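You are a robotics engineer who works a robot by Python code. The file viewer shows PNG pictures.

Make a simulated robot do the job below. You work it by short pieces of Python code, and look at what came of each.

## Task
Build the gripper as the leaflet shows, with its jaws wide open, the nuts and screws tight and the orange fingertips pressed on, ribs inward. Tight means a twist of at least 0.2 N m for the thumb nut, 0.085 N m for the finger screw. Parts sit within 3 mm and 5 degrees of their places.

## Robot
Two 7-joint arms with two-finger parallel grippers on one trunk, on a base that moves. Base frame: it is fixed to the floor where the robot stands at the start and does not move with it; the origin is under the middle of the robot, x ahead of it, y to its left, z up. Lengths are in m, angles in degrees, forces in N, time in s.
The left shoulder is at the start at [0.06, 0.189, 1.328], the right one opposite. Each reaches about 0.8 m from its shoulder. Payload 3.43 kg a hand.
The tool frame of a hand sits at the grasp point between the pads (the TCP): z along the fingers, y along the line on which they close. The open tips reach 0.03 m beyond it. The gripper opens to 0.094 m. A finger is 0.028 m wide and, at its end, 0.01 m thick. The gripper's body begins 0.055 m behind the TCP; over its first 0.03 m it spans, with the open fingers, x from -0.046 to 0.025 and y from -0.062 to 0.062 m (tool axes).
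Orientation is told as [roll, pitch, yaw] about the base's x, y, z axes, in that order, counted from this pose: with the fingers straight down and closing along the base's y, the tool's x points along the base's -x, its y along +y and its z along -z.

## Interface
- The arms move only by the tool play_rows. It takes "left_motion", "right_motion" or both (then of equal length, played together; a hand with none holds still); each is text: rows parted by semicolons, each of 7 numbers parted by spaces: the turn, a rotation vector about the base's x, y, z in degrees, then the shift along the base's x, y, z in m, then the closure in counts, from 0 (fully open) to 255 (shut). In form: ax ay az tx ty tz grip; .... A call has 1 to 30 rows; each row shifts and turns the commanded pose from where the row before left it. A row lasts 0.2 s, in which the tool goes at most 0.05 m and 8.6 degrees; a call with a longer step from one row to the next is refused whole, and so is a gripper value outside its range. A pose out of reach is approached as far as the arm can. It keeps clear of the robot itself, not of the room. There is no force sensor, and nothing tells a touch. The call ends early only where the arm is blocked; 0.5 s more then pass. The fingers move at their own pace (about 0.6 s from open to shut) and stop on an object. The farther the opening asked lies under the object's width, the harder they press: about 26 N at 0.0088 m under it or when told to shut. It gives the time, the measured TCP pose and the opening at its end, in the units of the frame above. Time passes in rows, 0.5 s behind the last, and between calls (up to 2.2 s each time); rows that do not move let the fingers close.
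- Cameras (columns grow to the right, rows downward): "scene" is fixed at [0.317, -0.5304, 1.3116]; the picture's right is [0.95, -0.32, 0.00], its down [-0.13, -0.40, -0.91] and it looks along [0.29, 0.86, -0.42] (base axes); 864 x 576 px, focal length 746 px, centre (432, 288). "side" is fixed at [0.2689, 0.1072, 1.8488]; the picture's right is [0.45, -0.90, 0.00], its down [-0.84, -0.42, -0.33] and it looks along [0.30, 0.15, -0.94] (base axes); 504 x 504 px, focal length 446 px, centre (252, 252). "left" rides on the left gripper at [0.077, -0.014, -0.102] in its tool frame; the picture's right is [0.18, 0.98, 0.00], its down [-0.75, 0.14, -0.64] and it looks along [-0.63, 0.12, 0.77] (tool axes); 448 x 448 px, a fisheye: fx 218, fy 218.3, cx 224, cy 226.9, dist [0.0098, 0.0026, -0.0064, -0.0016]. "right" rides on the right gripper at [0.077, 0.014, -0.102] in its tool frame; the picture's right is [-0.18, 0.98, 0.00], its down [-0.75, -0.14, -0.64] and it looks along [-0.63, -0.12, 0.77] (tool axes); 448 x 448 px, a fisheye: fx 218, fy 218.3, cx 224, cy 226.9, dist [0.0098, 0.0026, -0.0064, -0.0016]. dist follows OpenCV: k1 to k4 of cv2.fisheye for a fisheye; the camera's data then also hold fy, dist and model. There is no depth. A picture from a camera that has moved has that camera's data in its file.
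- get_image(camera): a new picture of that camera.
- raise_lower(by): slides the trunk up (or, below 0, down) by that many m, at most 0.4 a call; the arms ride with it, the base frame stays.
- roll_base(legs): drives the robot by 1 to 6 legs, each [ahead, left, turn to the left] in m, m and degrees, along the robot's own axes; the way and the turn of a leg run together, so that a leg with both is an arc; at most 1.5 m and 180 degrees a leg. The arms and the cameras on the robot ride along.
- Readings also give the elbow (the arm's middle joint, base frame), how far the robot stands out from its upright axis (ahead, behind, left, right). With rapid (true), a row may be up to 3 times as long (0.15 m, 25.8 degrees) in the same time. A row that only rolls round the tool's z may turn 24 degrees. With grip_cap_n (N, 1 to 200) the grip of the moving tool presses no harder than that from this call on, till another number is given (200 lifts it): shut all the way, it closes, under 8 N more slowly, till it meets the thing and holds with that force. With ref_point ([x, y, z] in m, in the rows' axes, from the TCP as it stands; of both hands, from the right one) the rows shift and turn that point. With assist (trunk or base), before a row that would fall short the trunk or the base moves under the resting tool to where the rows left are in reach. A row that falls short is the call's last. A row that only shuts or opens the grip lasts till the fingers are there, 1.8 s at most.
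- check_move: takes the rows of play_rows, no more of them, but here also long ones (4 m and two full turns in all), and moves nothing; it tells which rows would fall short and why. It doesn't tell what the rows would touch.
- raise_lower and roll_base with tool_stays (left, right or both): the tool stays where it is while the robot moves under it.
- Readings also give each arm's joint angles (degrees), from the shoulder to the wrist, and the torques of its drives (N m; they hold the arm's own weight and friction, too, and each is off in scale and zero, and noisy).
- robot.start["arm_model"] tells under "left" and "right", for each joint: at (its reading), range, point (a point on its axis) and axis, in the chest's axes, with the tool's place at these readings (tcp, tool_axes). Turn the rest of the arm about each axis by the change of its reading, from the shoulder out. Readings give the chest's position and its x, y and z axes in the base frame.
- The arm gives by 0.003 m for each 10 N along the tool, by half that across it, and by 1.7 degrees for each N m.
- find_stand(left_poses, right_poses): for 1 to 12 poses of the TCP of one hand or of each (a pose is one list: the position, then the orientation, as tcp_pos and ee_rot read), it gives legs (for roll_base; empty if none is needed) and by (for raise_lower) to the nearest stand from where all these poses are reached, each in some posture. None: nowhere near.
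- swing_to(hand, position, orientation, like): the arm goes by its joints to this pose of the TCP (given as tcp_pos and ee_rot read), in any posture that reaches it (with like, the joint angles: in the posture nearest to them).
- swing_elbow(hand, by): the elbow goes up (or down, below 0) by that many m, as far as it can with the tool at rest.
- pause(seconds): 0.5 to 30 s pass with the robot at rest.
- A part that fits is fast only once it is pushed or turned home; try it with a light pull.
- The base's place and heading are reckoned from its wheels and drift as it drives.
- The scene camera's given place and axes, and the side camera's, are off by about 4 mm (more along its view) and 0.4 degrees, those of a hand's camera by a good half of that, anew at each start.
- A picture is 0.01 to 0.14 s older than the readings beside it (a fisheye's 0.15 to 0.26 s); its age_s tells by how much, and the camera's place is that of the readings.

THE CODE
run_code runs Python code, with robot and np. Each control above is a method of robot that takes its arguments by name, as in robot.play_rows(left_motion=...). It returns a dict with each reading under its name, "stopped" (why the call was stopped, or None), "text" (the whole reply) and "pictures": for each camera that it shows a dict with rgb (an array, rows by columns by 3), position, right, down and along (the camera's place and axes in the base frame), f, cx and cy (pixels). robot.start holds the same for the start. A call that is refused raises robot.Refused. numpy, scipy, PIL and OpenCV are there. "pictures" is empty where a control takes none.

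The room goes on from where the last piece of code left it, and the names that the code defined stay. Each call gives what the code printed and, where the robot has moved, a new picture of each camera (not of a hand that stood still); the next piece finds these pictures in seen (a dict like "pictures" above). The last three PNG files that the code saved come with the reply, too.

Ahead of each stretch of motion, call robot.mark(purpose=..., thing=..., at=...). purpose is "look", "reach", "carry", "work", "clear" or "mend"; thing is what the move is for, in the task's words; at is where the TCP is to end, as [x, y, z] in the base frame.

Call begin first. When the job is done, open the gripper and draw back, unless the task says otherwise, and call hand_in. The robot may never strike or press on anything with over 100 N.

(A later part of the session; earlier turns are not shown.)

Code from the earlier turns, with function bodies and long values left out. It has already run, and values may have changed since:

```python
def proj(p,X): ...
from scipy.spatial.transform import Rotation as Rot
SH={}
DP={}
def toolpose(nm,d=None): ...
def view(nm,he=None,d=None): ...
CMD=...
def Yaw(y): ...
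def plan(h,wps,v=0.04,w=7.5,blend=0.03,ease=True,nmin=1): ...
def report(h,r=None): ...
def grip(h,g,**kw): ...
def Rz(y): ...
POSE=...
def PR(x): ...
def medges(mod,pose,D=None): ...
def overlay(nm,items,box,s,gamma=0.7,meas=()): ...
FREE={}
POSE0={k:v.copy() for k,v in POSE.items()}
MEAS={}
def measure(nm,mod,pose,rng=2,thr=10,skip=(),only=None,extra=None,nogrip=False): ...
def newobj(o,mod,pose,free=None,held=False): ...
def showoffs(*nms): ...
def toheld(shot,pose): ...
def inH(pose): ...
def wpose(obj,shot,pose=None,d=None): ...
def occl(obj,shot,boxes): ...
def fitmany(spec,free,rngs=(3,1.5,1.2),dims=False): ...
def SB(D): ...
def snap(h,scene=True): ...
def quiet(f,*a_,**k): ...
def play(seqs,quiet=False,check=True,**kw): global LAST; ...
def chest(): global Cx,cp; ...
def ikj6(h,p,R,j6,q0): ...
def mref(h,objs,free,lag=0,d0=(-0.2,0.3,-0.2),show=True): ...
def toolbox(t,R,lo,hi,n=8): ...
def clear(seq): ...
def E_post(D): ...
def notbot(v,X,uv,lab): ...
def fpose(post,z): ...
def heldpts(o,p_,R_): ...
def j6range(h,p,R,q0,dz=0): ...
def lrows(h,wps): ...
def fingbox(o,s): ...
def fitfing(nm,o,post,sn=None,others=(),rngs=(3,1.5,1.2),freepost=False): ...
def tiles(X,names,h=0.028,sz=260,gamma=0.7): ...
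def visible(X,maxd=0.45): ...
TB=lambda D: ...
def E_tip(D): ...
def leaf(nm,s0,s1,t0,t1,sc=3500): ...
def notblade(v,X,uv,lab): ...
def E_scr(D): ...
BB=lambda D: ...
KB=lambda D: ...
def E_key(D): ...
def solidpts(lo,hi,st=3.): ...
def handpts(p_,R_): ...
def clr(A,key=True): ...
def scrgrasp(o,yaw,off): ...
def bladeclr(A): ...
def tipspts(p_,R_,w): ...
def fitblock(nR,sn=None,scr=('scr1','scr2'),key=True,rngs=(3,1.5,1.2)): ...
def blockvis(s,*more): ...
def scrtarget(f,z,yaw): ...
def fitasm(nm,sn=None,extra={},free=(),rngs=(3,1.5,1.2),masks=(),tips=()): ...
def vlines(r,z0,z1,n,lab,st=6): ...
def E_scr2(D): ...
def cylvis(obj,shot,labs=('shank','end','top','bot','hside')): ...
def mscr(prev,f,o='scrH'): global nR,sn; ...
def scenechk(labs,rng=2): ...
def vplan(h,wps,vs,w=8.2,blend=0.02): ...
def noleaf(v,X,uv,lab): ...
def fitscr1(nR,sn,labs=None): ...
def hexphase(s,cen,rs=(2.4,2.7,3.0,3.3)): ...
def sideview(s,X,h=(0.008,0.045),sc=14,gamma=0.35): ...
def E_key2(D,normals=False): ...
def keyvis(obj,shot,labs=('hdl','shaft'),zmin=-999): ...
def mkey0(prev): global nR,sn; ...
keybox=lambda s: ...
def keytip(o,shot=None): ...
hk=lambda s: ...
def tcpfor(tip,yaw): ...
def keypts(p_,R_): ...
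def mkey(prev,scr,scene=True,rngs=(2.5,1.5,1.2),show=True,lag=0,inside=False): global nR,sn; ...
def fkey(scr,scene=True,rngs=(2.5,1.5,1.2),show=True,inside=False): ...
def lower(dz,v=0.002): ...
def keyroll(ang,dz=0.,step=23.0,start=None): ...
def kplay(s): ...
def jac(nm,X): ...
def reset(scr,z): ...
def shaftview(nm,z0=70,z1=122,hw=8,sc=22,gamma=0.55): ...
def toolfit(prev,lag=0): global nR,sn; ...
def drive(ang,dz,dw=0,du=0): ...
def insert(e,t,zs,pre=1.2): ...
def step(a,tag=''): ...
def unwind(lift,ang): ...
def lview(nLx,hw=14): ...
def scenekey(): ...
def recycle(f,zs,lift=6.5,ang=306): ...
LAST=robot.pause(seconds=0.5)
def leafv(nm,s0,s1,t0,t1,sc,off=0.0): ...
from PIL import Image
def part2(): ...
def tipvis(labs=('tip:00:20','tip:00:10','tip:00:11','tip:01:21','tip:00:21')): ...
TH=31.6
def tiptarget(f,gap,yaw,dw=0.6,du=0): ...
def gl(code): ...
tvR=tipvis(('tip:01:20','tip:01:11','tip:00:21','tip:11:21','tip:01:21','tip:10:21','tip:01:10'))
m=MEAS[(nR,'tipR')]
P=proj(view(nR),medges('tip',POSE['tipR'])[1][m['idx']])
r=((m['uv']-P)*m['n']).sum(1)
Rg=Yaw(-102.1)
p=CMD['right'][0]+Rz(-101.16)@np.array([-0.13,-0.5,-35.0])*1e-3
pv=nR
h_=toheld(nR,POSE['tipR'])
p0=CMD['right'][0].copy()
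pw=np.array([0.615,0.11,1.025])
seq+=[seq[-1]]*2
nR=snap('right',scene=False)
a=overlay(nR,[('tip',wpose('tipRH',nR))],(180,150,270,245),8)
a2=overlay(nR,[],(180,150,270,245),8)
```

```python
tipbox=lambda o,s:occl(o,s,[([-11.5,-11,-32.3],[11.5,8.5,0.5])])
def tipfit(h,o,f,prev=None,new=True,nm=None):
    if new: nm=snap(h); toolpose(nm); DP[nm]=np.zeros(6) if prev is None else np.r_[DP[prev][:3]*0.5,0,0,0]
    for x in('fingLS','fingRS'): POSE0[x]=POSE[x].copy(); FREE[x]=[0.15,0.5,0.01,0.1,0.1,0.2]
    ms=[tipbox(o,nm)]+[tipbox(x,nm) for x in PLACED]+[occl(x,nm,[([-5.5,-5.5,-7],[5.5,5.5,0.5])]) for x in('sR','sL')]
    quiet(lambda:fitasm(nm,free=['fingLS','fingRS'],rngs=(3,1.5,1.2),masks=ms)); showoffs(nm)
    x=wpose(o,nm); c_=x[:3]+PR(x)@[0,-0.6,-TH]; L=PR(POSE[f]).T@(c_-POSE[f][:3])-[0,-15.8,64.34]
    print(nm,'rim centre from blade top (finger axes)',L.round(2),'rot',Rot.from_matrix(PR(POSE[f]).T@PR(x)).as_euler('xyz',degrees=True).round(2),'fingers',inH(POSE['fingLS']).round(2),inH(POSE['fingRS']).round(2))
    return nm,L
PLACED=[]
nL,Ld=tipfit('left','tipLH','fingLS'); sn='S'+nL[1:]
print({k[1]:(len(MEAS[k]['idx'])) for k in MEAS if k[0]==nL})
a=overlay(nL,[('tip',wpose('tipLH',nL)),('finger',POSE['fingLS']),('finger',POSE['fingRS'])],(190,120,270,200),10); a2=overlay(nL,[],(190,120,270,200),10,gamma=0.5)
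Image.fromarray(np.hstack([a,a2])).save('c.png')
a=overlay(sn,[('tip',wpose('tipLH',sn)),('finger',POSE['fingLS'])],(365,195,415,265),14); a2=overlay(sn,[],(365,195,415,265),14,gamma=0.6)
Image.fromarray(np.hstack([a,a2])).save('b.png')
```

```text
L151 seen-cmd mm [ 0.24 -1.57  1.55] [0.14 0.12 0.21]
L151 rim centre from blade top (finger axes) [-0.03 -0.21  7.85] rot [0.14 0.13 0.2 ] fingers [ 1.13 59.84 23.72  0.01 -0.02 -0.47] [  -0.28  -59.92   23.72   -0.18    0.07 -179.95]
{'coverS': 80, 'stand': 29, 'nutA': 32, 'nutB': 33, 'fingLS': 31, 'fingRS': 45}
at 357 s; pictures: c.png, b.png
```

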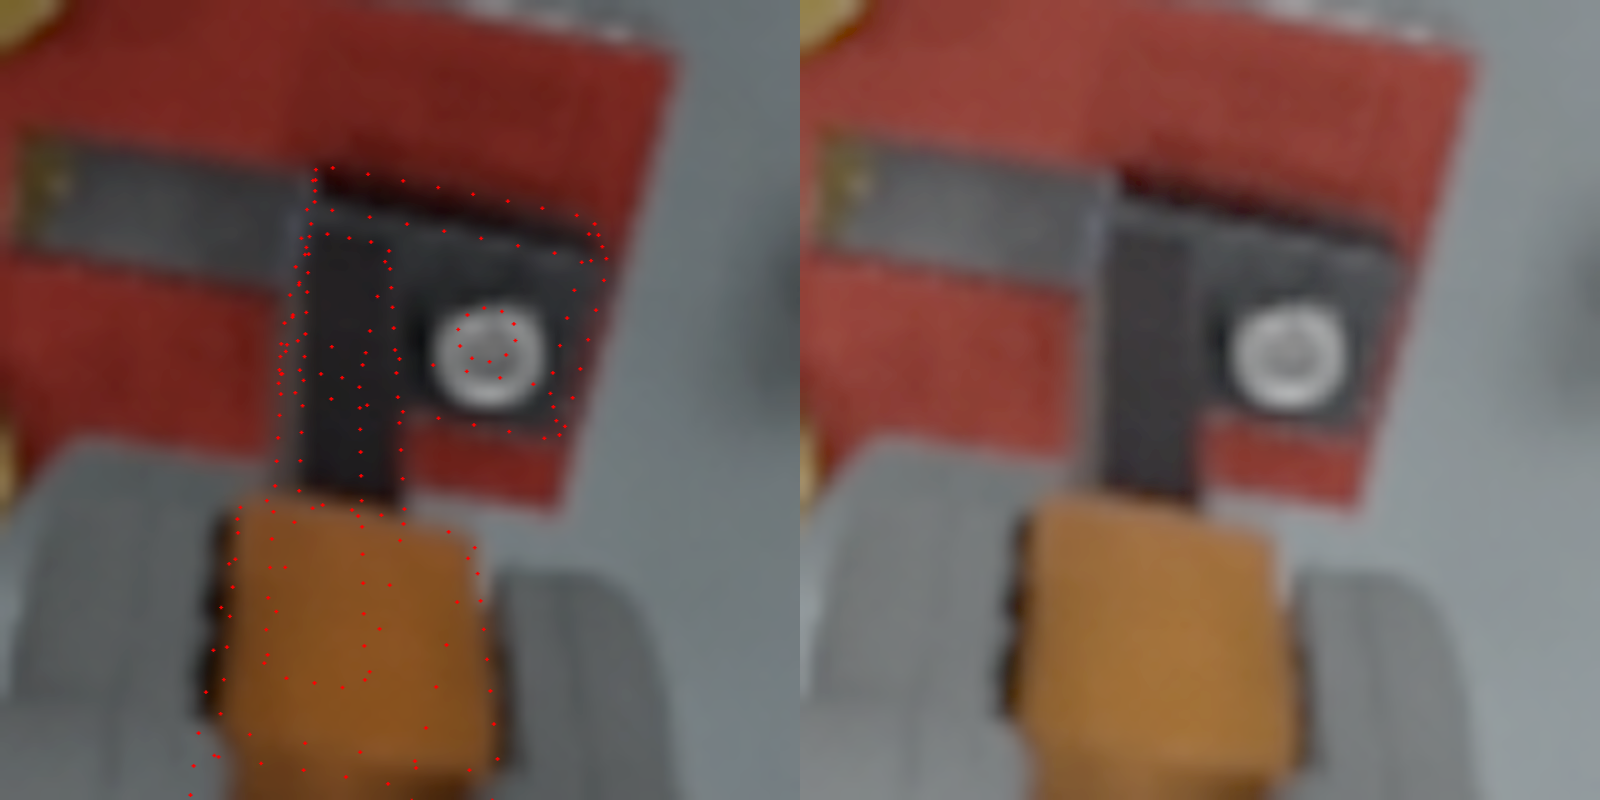

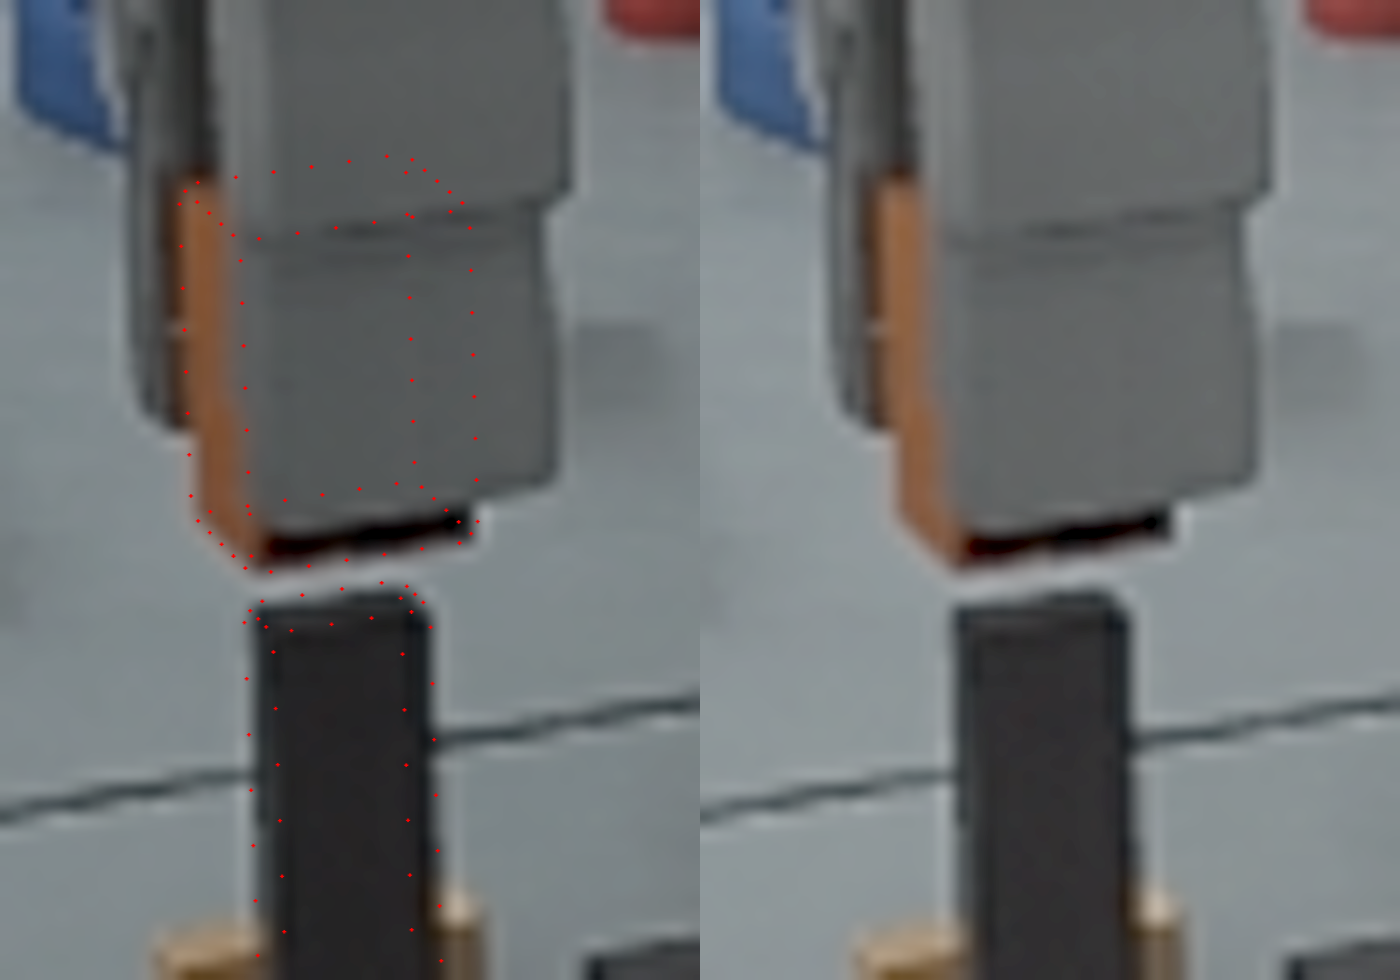

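```python
p=CMD['left'][0]+[0.00025,0.0002,-0.0135]
robot.mark(purpose='carry',thing='left orange fingertip onto the left finger',at=[float(x) for x in p])
seq=plan('left',[(p,None,None)],v=0.004); seq+=[seq[-1]]*2
play({'left':seq})
nL,Ld=tipfit('left','tipLH','fingLS',nL); sn='S'+nL[1:]
def tippics(nm,o,f,hb,sb):
    s_='S'+nm[1:]
    a=overlay(nm,[('tip',wpose(o,nm)),('finger',POSE[f])],hb,8); a2=overlay(nm,[],hb,8,gamma=0.5)
    Image.fromarray(np.hstack([a,a2])).save('c.png')
    a=overlay(s_,[('tip',wpose(o,s_)),('finger',POSE[f])],sb,11); a2=overlay(s_,[],sb,11,gamma=0.6)
    Image.fromarray(np.hstack([a,a2])).save('b.png')
tippics(nL,'tipLH','fingLS',(190,120,270,235),(365,205,415,285))
```

```text
left t 358.4 cmd [0.5505 0.3376 0.9972] [-0.  -0.4  3.8] | read-cmd mm [ 1.2 -0.4 -0.8] fk-cmd [ 0.  -3.2  0.4] rot [0.09 0.11 0.2 ] open 0.0179 
   q [-34.4, 20.0, 30.6, 105.6, -0.5, 23.5, 26.6] tq [-0.47, -9.67, -8.22, -2.58, -0.14, 0.09, -0.13] chest [0.2173, 0.2661, 1.2125] stopped None
L152 seen-cmd mm [-0.01 -1.8   0.14] [0.12 0.07 0.18]
L152 rim centre from blade top (finger axes) [-0.03 -0.93 -7.07] rot [0.13 0.09 0.19] fingers [ 1.15 60.5  23.72  0.   -0.03 -0.48] [  -0.3   -59.89   23.72   -0.16    0.06 -179.94]
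at 358 s; pictures: scene, left, side, c.png, b.png
```

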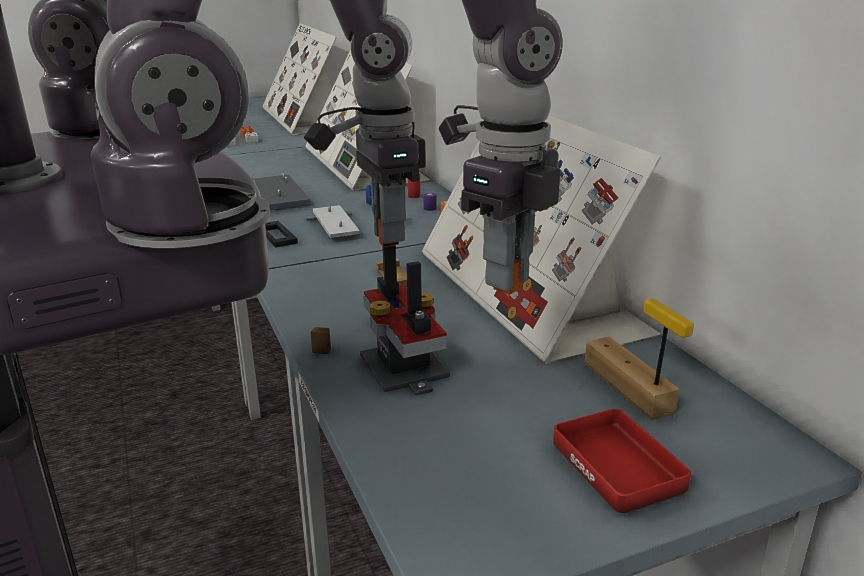

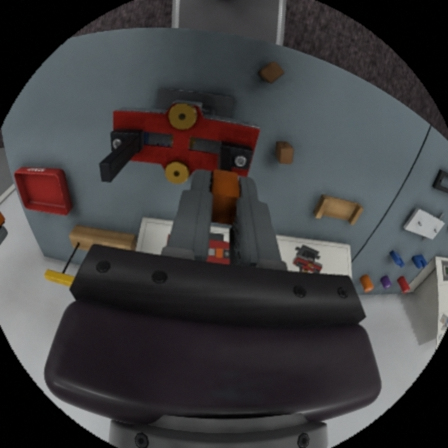

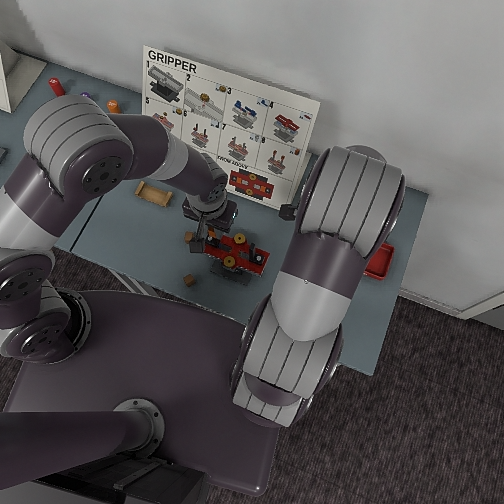

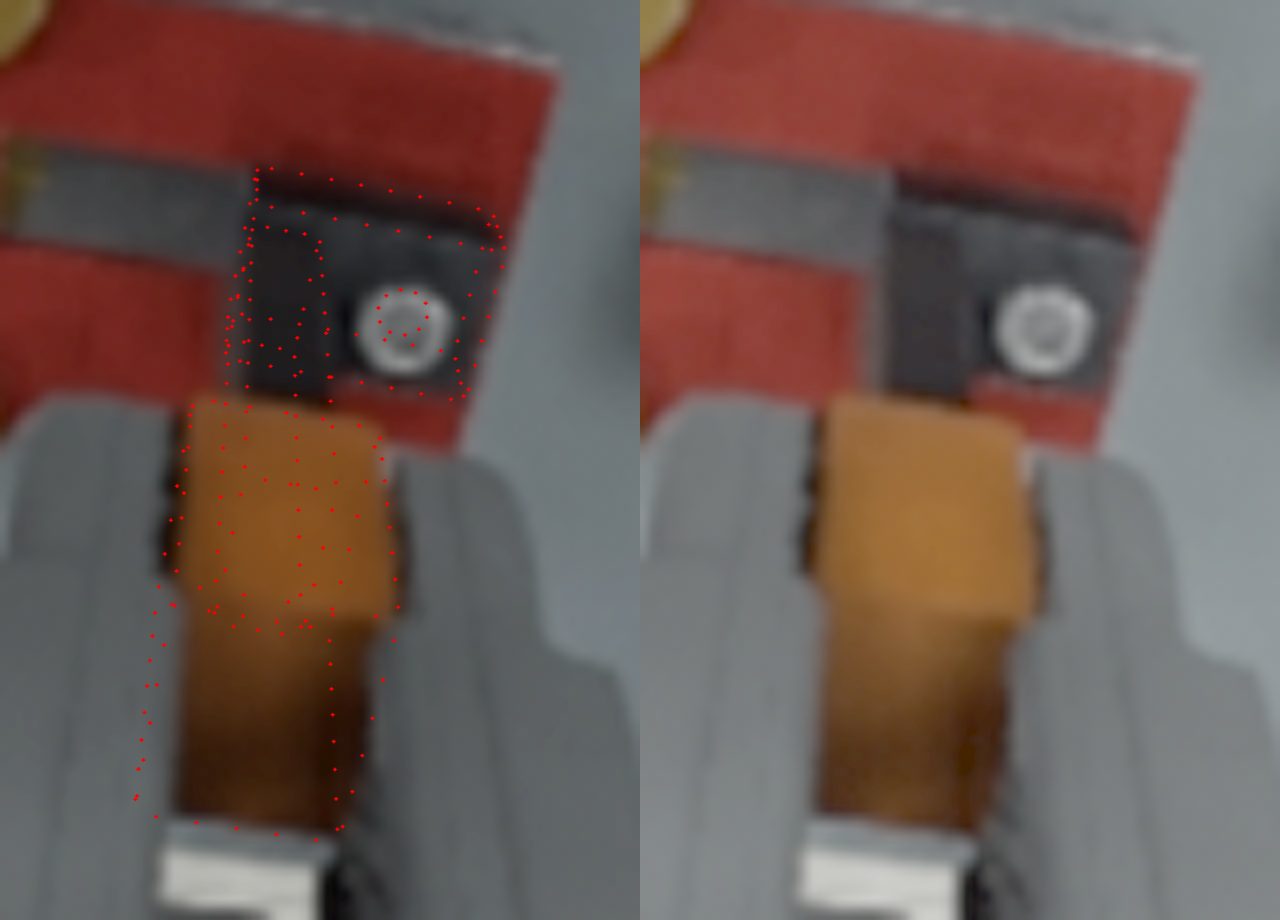

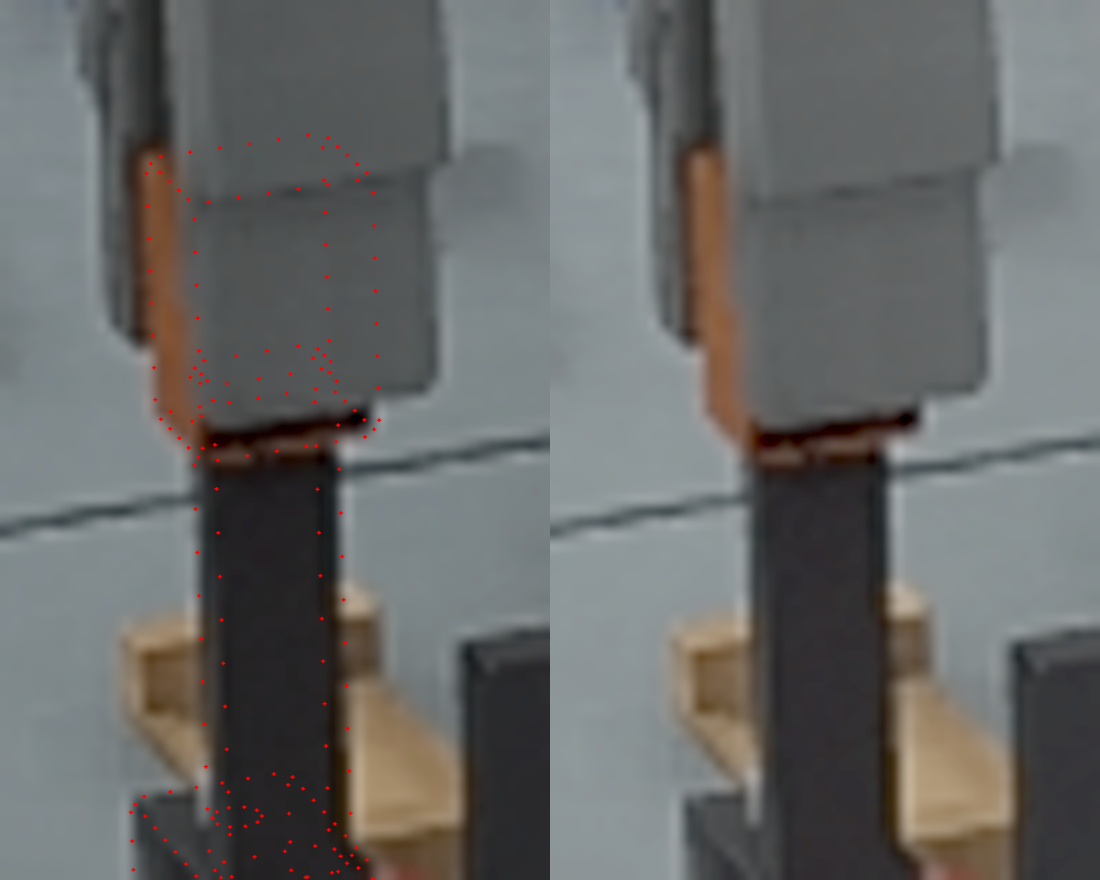

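```python
p0=CMD['left'][0].copy(); p=p0+[0,-0.0001,-0.021]
robot.mark(purpose='work',thing='press the left orange fingertip on',at=[float(x) for x in p])
seq=vplan('left',[(p0+[0,-0.0001,-0.011],None,None),(p,None,None)],[0.005,0.0025],blend=0.002); seq+=[seq[-1]]*2
play({'left':seq})
nL,Ld=tipfit('left','tipLH','fingLS',nL); sn='S'+nL[1:]
tippics(nL,'tipLH','fingLS',(190,120,270,235),(365,215,415,295))
```

```text
left t 360.5 cmd [0.5505 0.3375 0.9762] [-0.  -0.4  3.8] | read-cmd mm [ 1.2 -2.1  4.1] fk-cmd [ 0.6 -4.   3.8] rot [0.1  0.01 0.2 ] open 0.0179 
   q [-34.2, 22.4, 31.8, 104.4, -0.3, 20.9, 26.2] tq [0.11, -7.73, -5.68, -1.36, -0.3, 0.19, -0.11] chest [0.2162, 0.2648, 1.2121] stopped None
L153 seen-cmd mm [ 0.62 -2.04  3.1 ] [ 0.   -0.04  0.21]
L153 rim centre from blade top (finger axes) [  0.63  -1.46 -25.1 ] rot [-0.   -0.01  0.22] fingers [ 1.16 60.58 23.72 -0.   -0.03 -0.49] [  -0.32  -59.82   23.72   -0.15    0.05 -179.92]
at 361 s; pictures: scene, left, side, c.png, b.png
```

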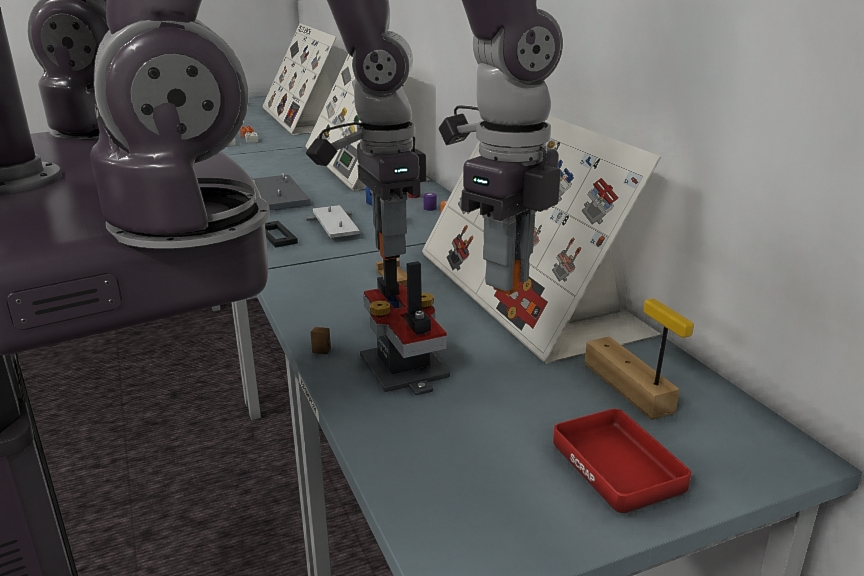

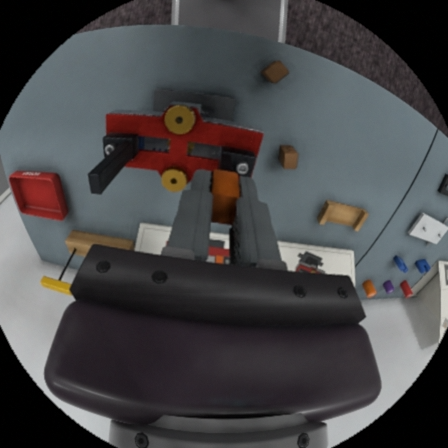

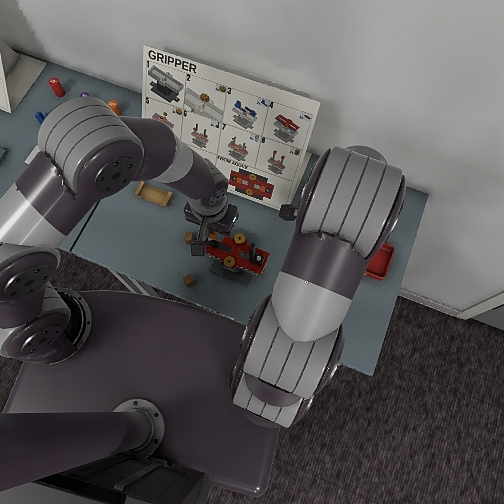

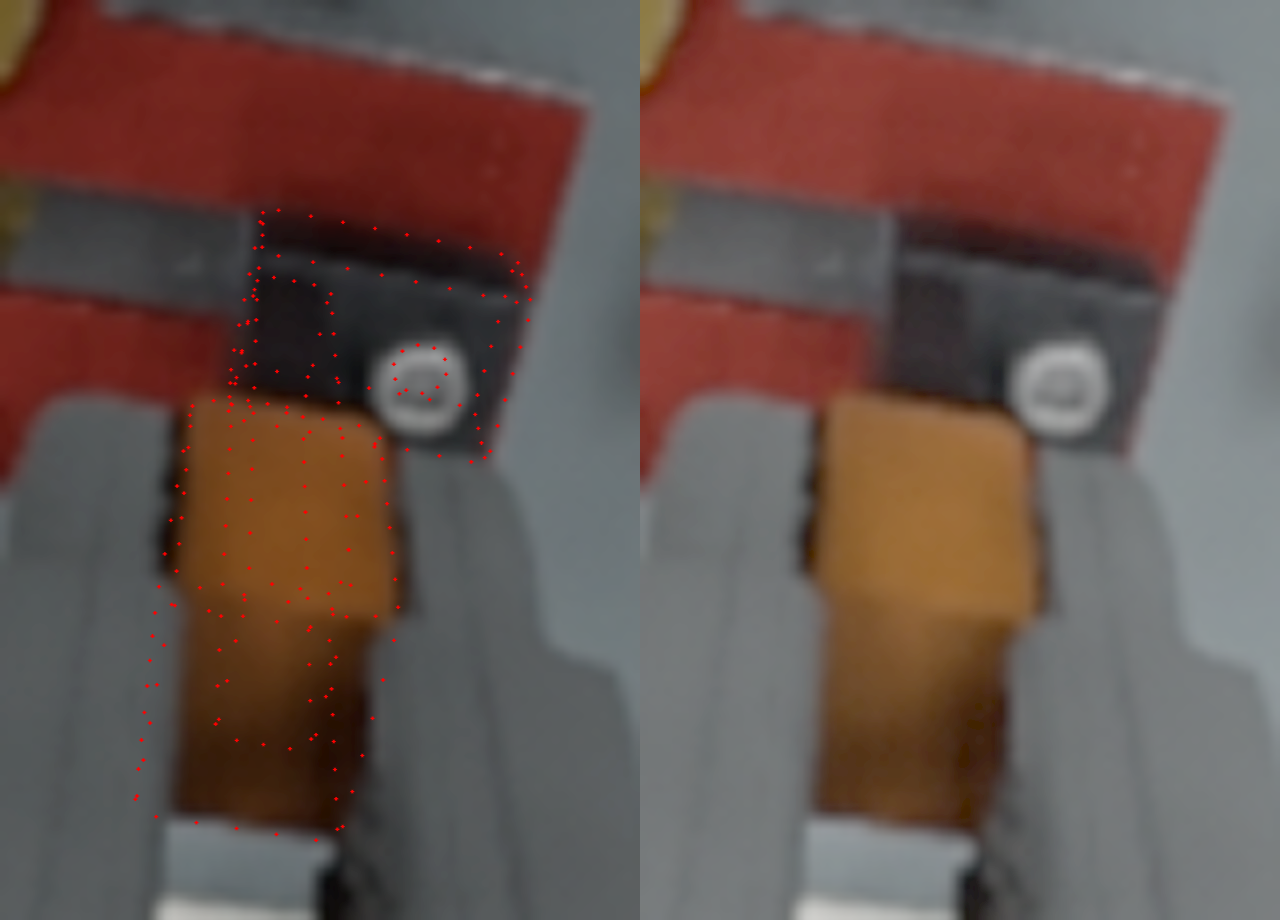

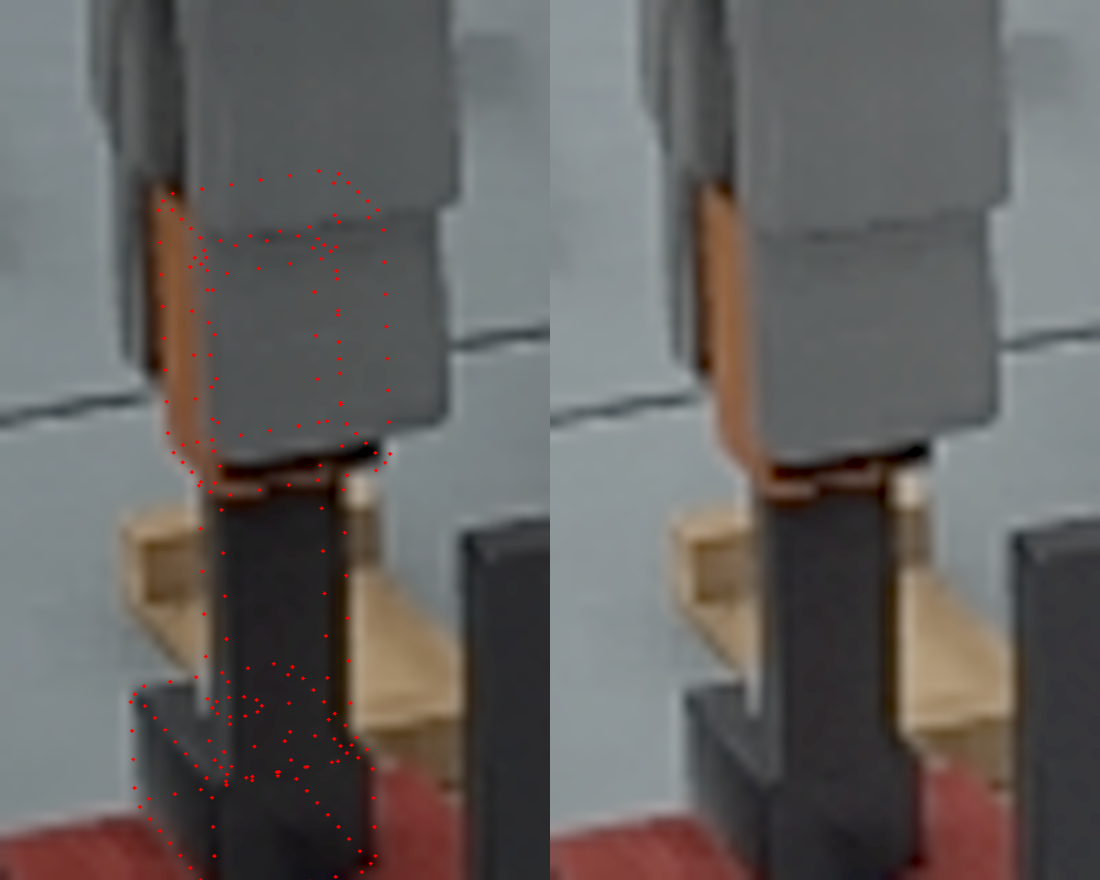

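```python
p=CMD['left'][0]+[0,0,-0.0045]
robot.mark(purpose='work',thing='press the left orange fingertip on',at=[float(x) for x in p])
seq=plan('left',[(p,None,None)],v=0.002); seq+=[seq[-1]]*2
play({'left':seq})
nL,Ld=tipfit('left','tipLH','fingLS',nL); sn='S'+nL[1:]
def slip(nm,o,labs=None):
    k=dict(extra=tipvis(labs) if labs else tipvis(),nogrip=True,thr=6,rng=2.5)
    m=measure(nm,'tip',wpose(o,nm),**k); P=proj(view(nm),medges('tip',wpose(o,nm))[1][m['idx']]); r=((m['uv']-P)*m['n']).sum(1)
    print(nm,{str(l):float(np.median(r[m['lab']==l]).round(2)) for l in sorted(set(m['lab']))})
for x in('L151','L152','L153',nL): slip(x,'tipLH')
tippics(nL,'tipLH','fingLS',(190,120,270,235),(365,215,415,295))
```

```text
left t 362.0 cmd [0.5505 0.3375 0.9717] [-0.  -0.4  3.8] | read-cmd mm [ 1.2 -1.2  2.6] fk-cmd [ 0.7 -3.9  3.4] rot [0.1  0.01 0.1 ] open 0.0179 
   q [-34.2, 23.1, 32.1, 104.1, -0.4, 20.2, 26.4] tq [-0.03, -7.76, -5.55, -1.07, -0.28, 0.27, -0.1] chest [0.2163, 0.2648, 1.2121] stopped None
L154 seen-cmd mm [ 0.43 -1.88  2.89] [-0.01 -0.05  0.21]
L154 rim centre from blade top (finger axes) [  0.52  -1.21 -29.81] rot [-0.01 -0.02  0.25] fingers [ 1.11 60.48 23.72 -0.   -0.03 -0.51] [  -0.31  -59.74   23.72   -0.13    0.06 -179.9 ]
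L151 {'tip:00:10': -0.05, 'tip:00:11': -0.17, 'tip:00:20': -0.47, 'tip:00:21': 0.77, 'tip:01:21': -0.18}
L152 {'tip:00:10': -0.07, 'tip:00:11': -0.09, 'tip:00:20': -0.63, 'tip:00:21': 0.69, 'tip:01:21': -0.24}
L153 {'tip:00:10': -0.08, 'tip:00:11': -0.11, 'tip:00:20': -0.66, 'tip:00:21': 0.81, 'tip:01:21': -0.16}
L154 {'tip:00:10': -0.05, 'tip:00:11': -0.1, 'tip:00:20': -0.62, 'tip:00:21': 0.8, 'tip:01:21': -0.15}
at 362 s; pictures: scene, left, side, c.png, b.png
```

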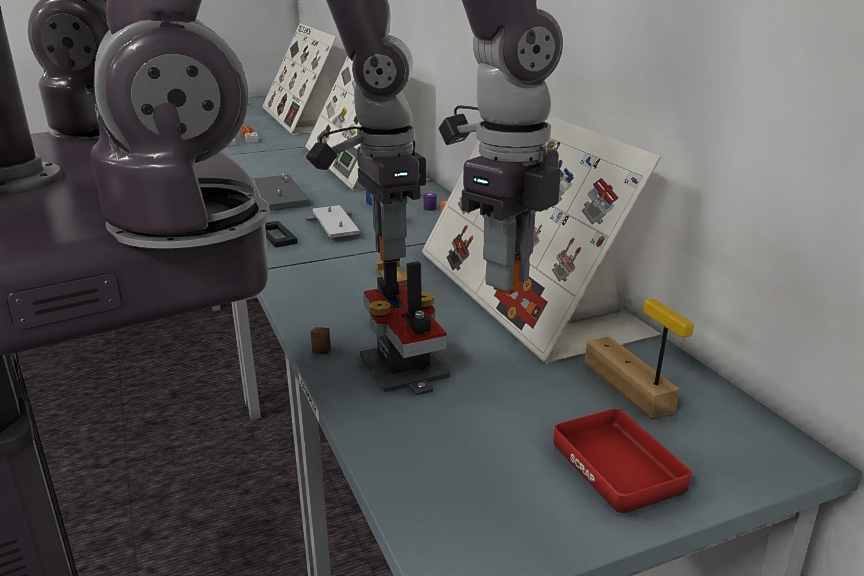

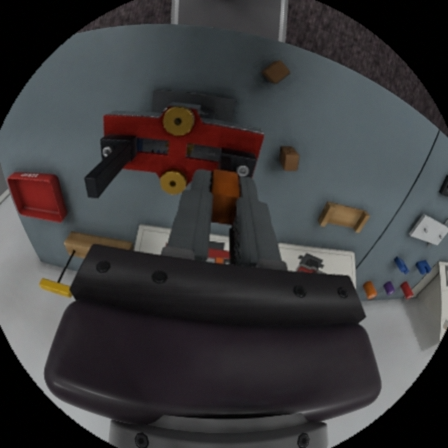

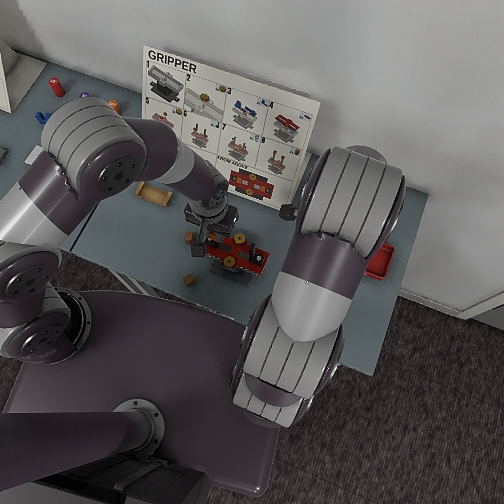

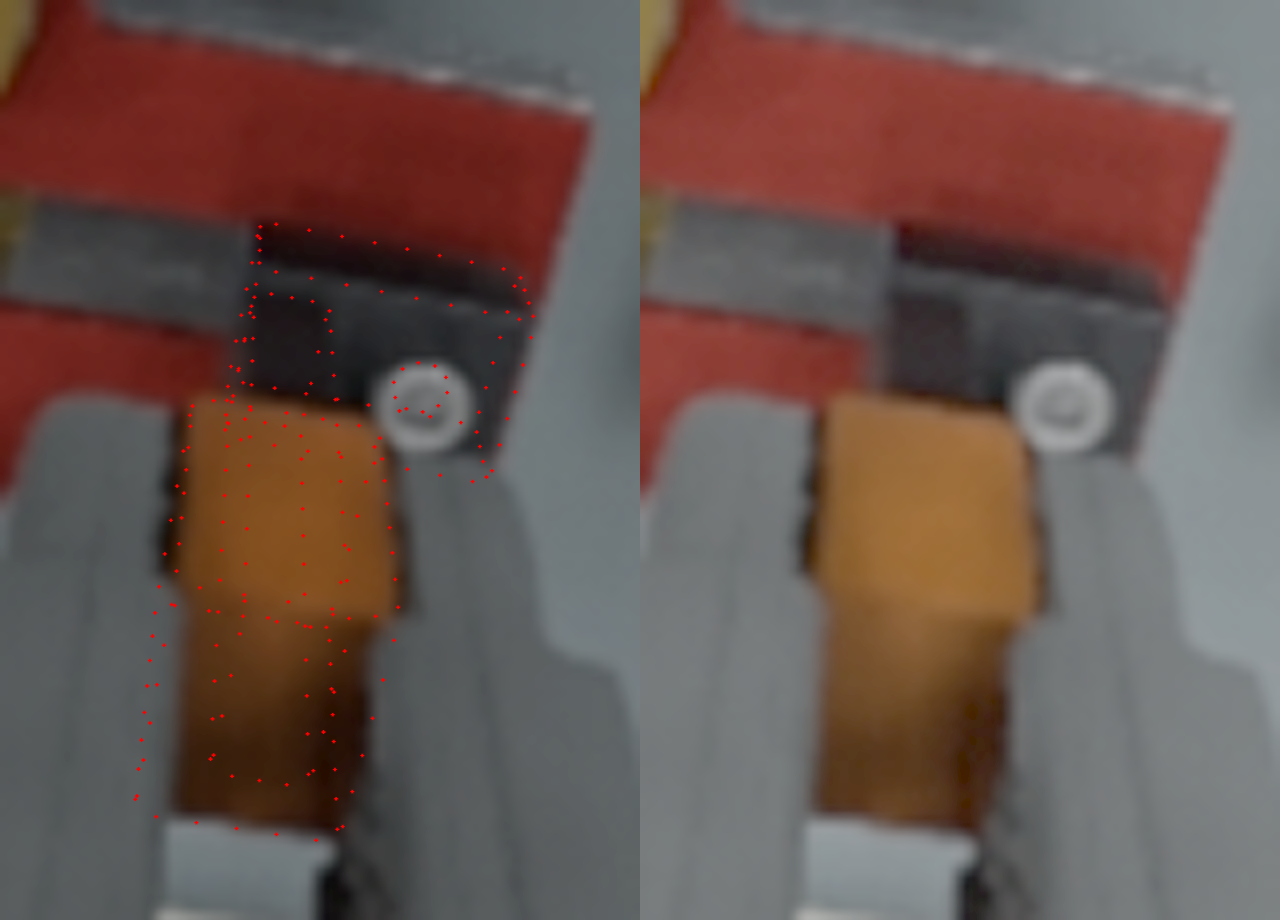

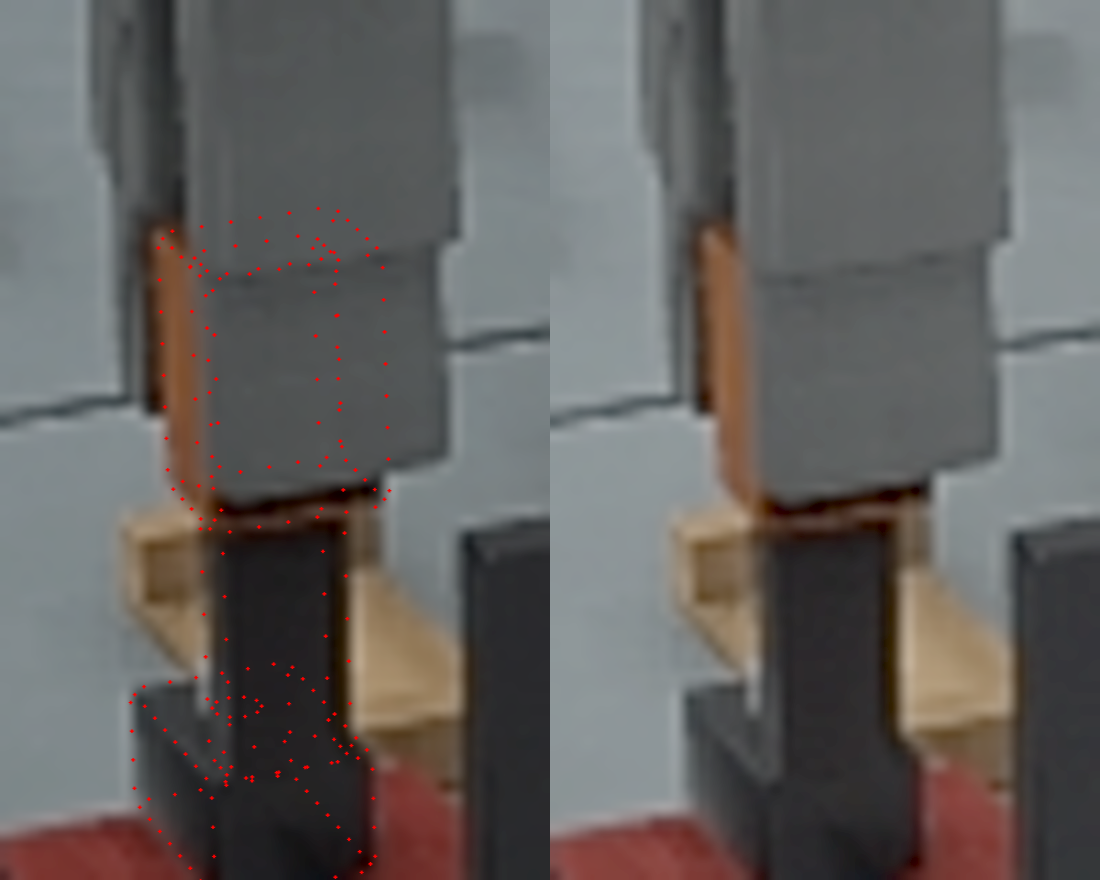

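```python
p=CMD['left'][0]+[0,0,-0.005]
robot.mark(purpose='work',thing='press the left orange fingertip on',at=[float(x) for x in p])
seq=plan('left',[(p,None,None)],v=0.002); seq+=[seq[-1]]*2
play({'left':seq})
nL,Ld=tipfit('left','tipLH','fingLS',nL); sn='S'+nL[1:]
slip(nL,'tipLH')
tippics(nL,'tipLH','fingLS',(190,120,270,235),(365,215,415,295))
```

```text
left t 363.5 cmd [0.5505 0.3375 0.9667] [-0.  -0.4  3.8] | read-cmd mm [ 1.2 -1.5  7.1] fk-cmd [-0.9 -4.1  6.3] rot [ 0.11 -0.09  0.2 ] open 0.0179 
   q [-34.3, 23.3, 32.2, 103.9, -0.5, 20.2, 26.5] tq [-0.14, -4.49, -2.4, -0.22, -0.27, 0.06, -0.08] chest [0.2146, 0.265, 1.211] stopped None
L155 seen-cmd mm [ 0.43 -2.22  7.32] [ 0.07 -0.17  0.2 ]
L155 rim centre from blade top (finger axes) [  0.6   -1.4  -30.38] rot [ 0.06 -0.15  0.28] fingers [ 1.1  60.38 23.72 -0.01 -0.03 -0.55] [  -0.32  -59.75   23.72   -0.12    0.07 -179.86]
L155 {'tip:00:10': -0.05, 'tip:00:11': -0.08, 'tip:00:20': -0.71, 'tip:00:21': 0.58, 'tip:01:21': -0.14}
at 364 s; pictures: scene, side, c.png, b.png
```

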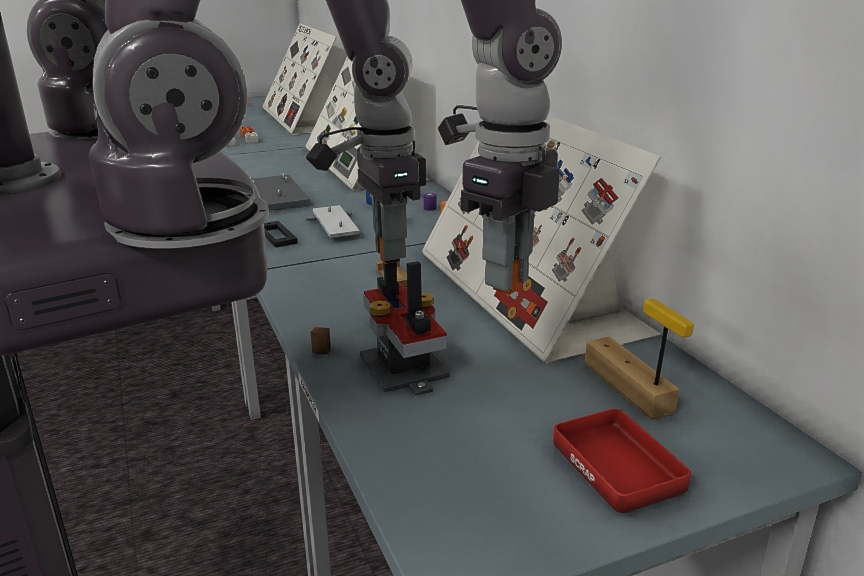

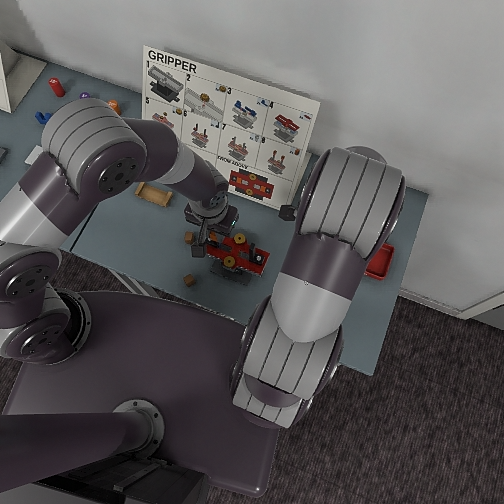

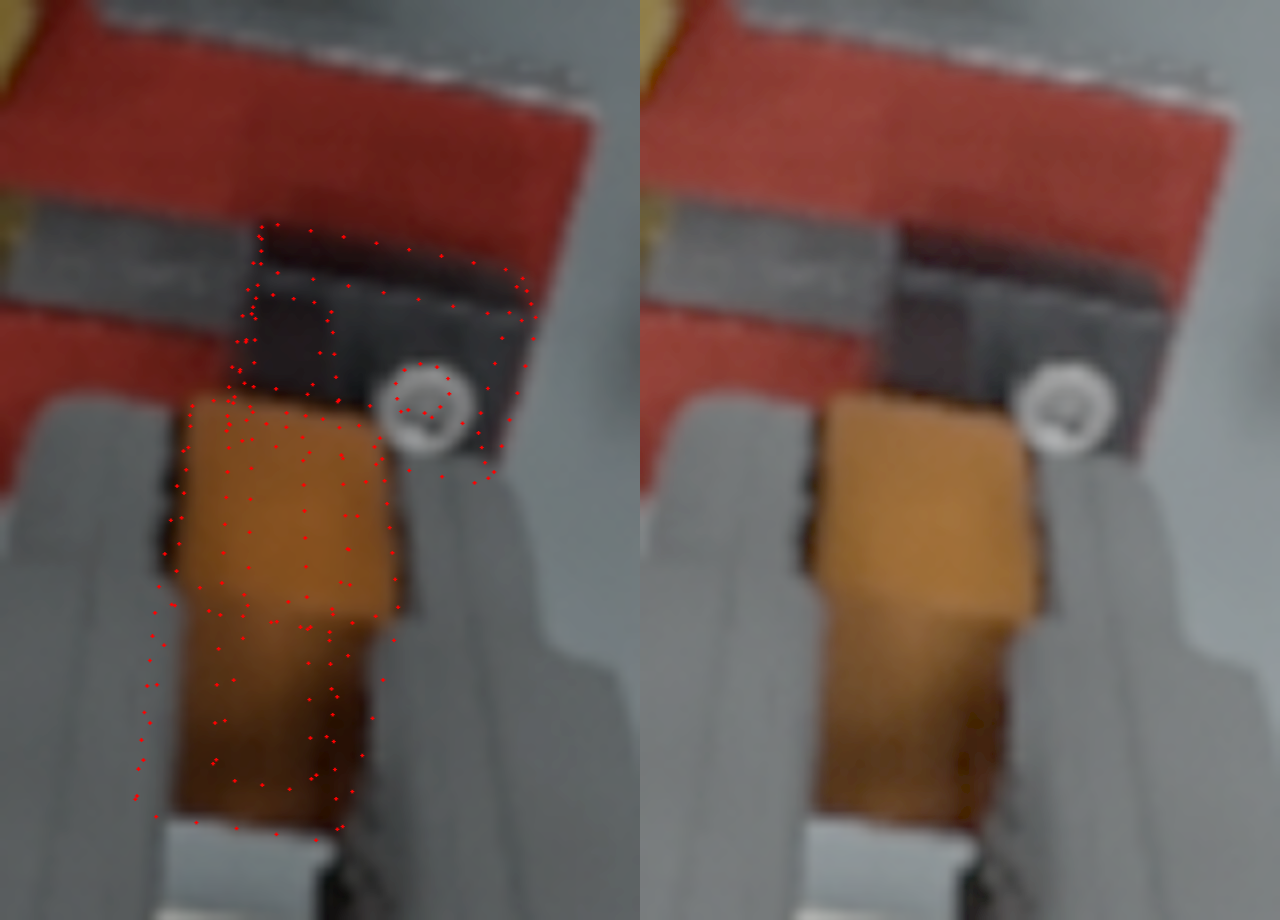

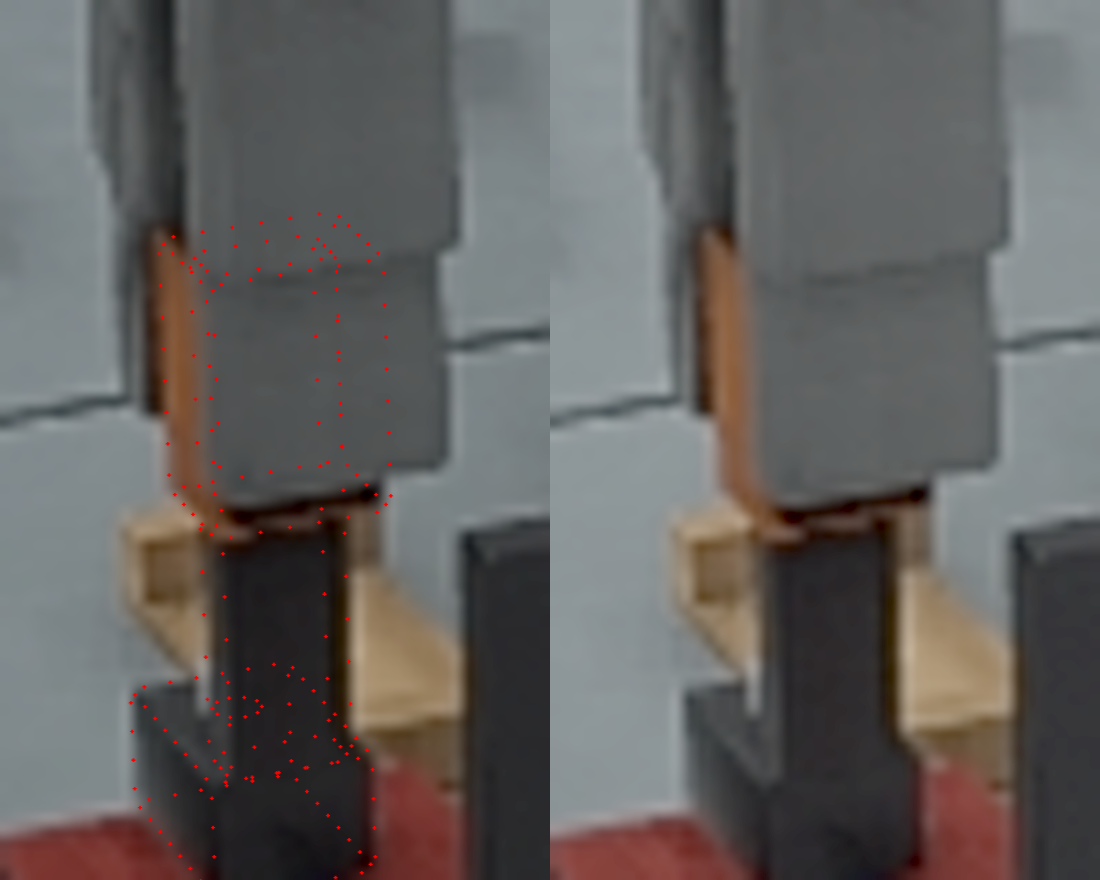

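```python
p=CMD['left'][0]+[0,0,0.0086]
robot.mark(purpose='work',thing='try the left orange fingertip with a light pull',at=[float(x) for x in p])
seq=plan('left',[(p,None,None)],v=0.004); seq+=[seq[-1]]*2
play({'left':seq})
nL,Ld=tipfit('left','tipLH','fingLS',nL); sn='S'+nL[1:]
slip(nL,'tipLH')
```

```text
left t 365.0 cmd [0.5505 0.3375 0.9753] [-0.  -0.4  3.8] | read-cmd mm [ 1.  -1.3 -0.6] fk-cmd [-0.  -2.9  0.2] rot [-0.01  0.2   0.2 ] open 0.0179 
   q [-34.4, 23.0, 32.1, 104.2, -0.5, 20.5, 26.5] tq [-0.21, -10.64, -9.07, -3.05, -0.27, 0.1, -0.11] chest [0.2174, 0.2663, 1.2124] stopped None
L156 seen-cmd mm [ 0.27 -1.82 -0.7 ] [0.06 0.13 0.2 ]
L156 rim centre from blade top (finger axes) [  0.25  -1.04 -29.81] rot [0.08 0.15 0.3 ] fingers [ 1.12 60.44 23.72 -0.01 -0.03 -0.58] [  -0.32  -59.66   23.72   -0.09    0.07 -179.85]
L156 {'tip:00:10': -0.03, 'tip:00:11': -0.17, 'tip:00:20': -0.66, 'tip:00:21': 0.69, 'tip:01:21': -0.15}
at 365 s; pictures: scene, side
```

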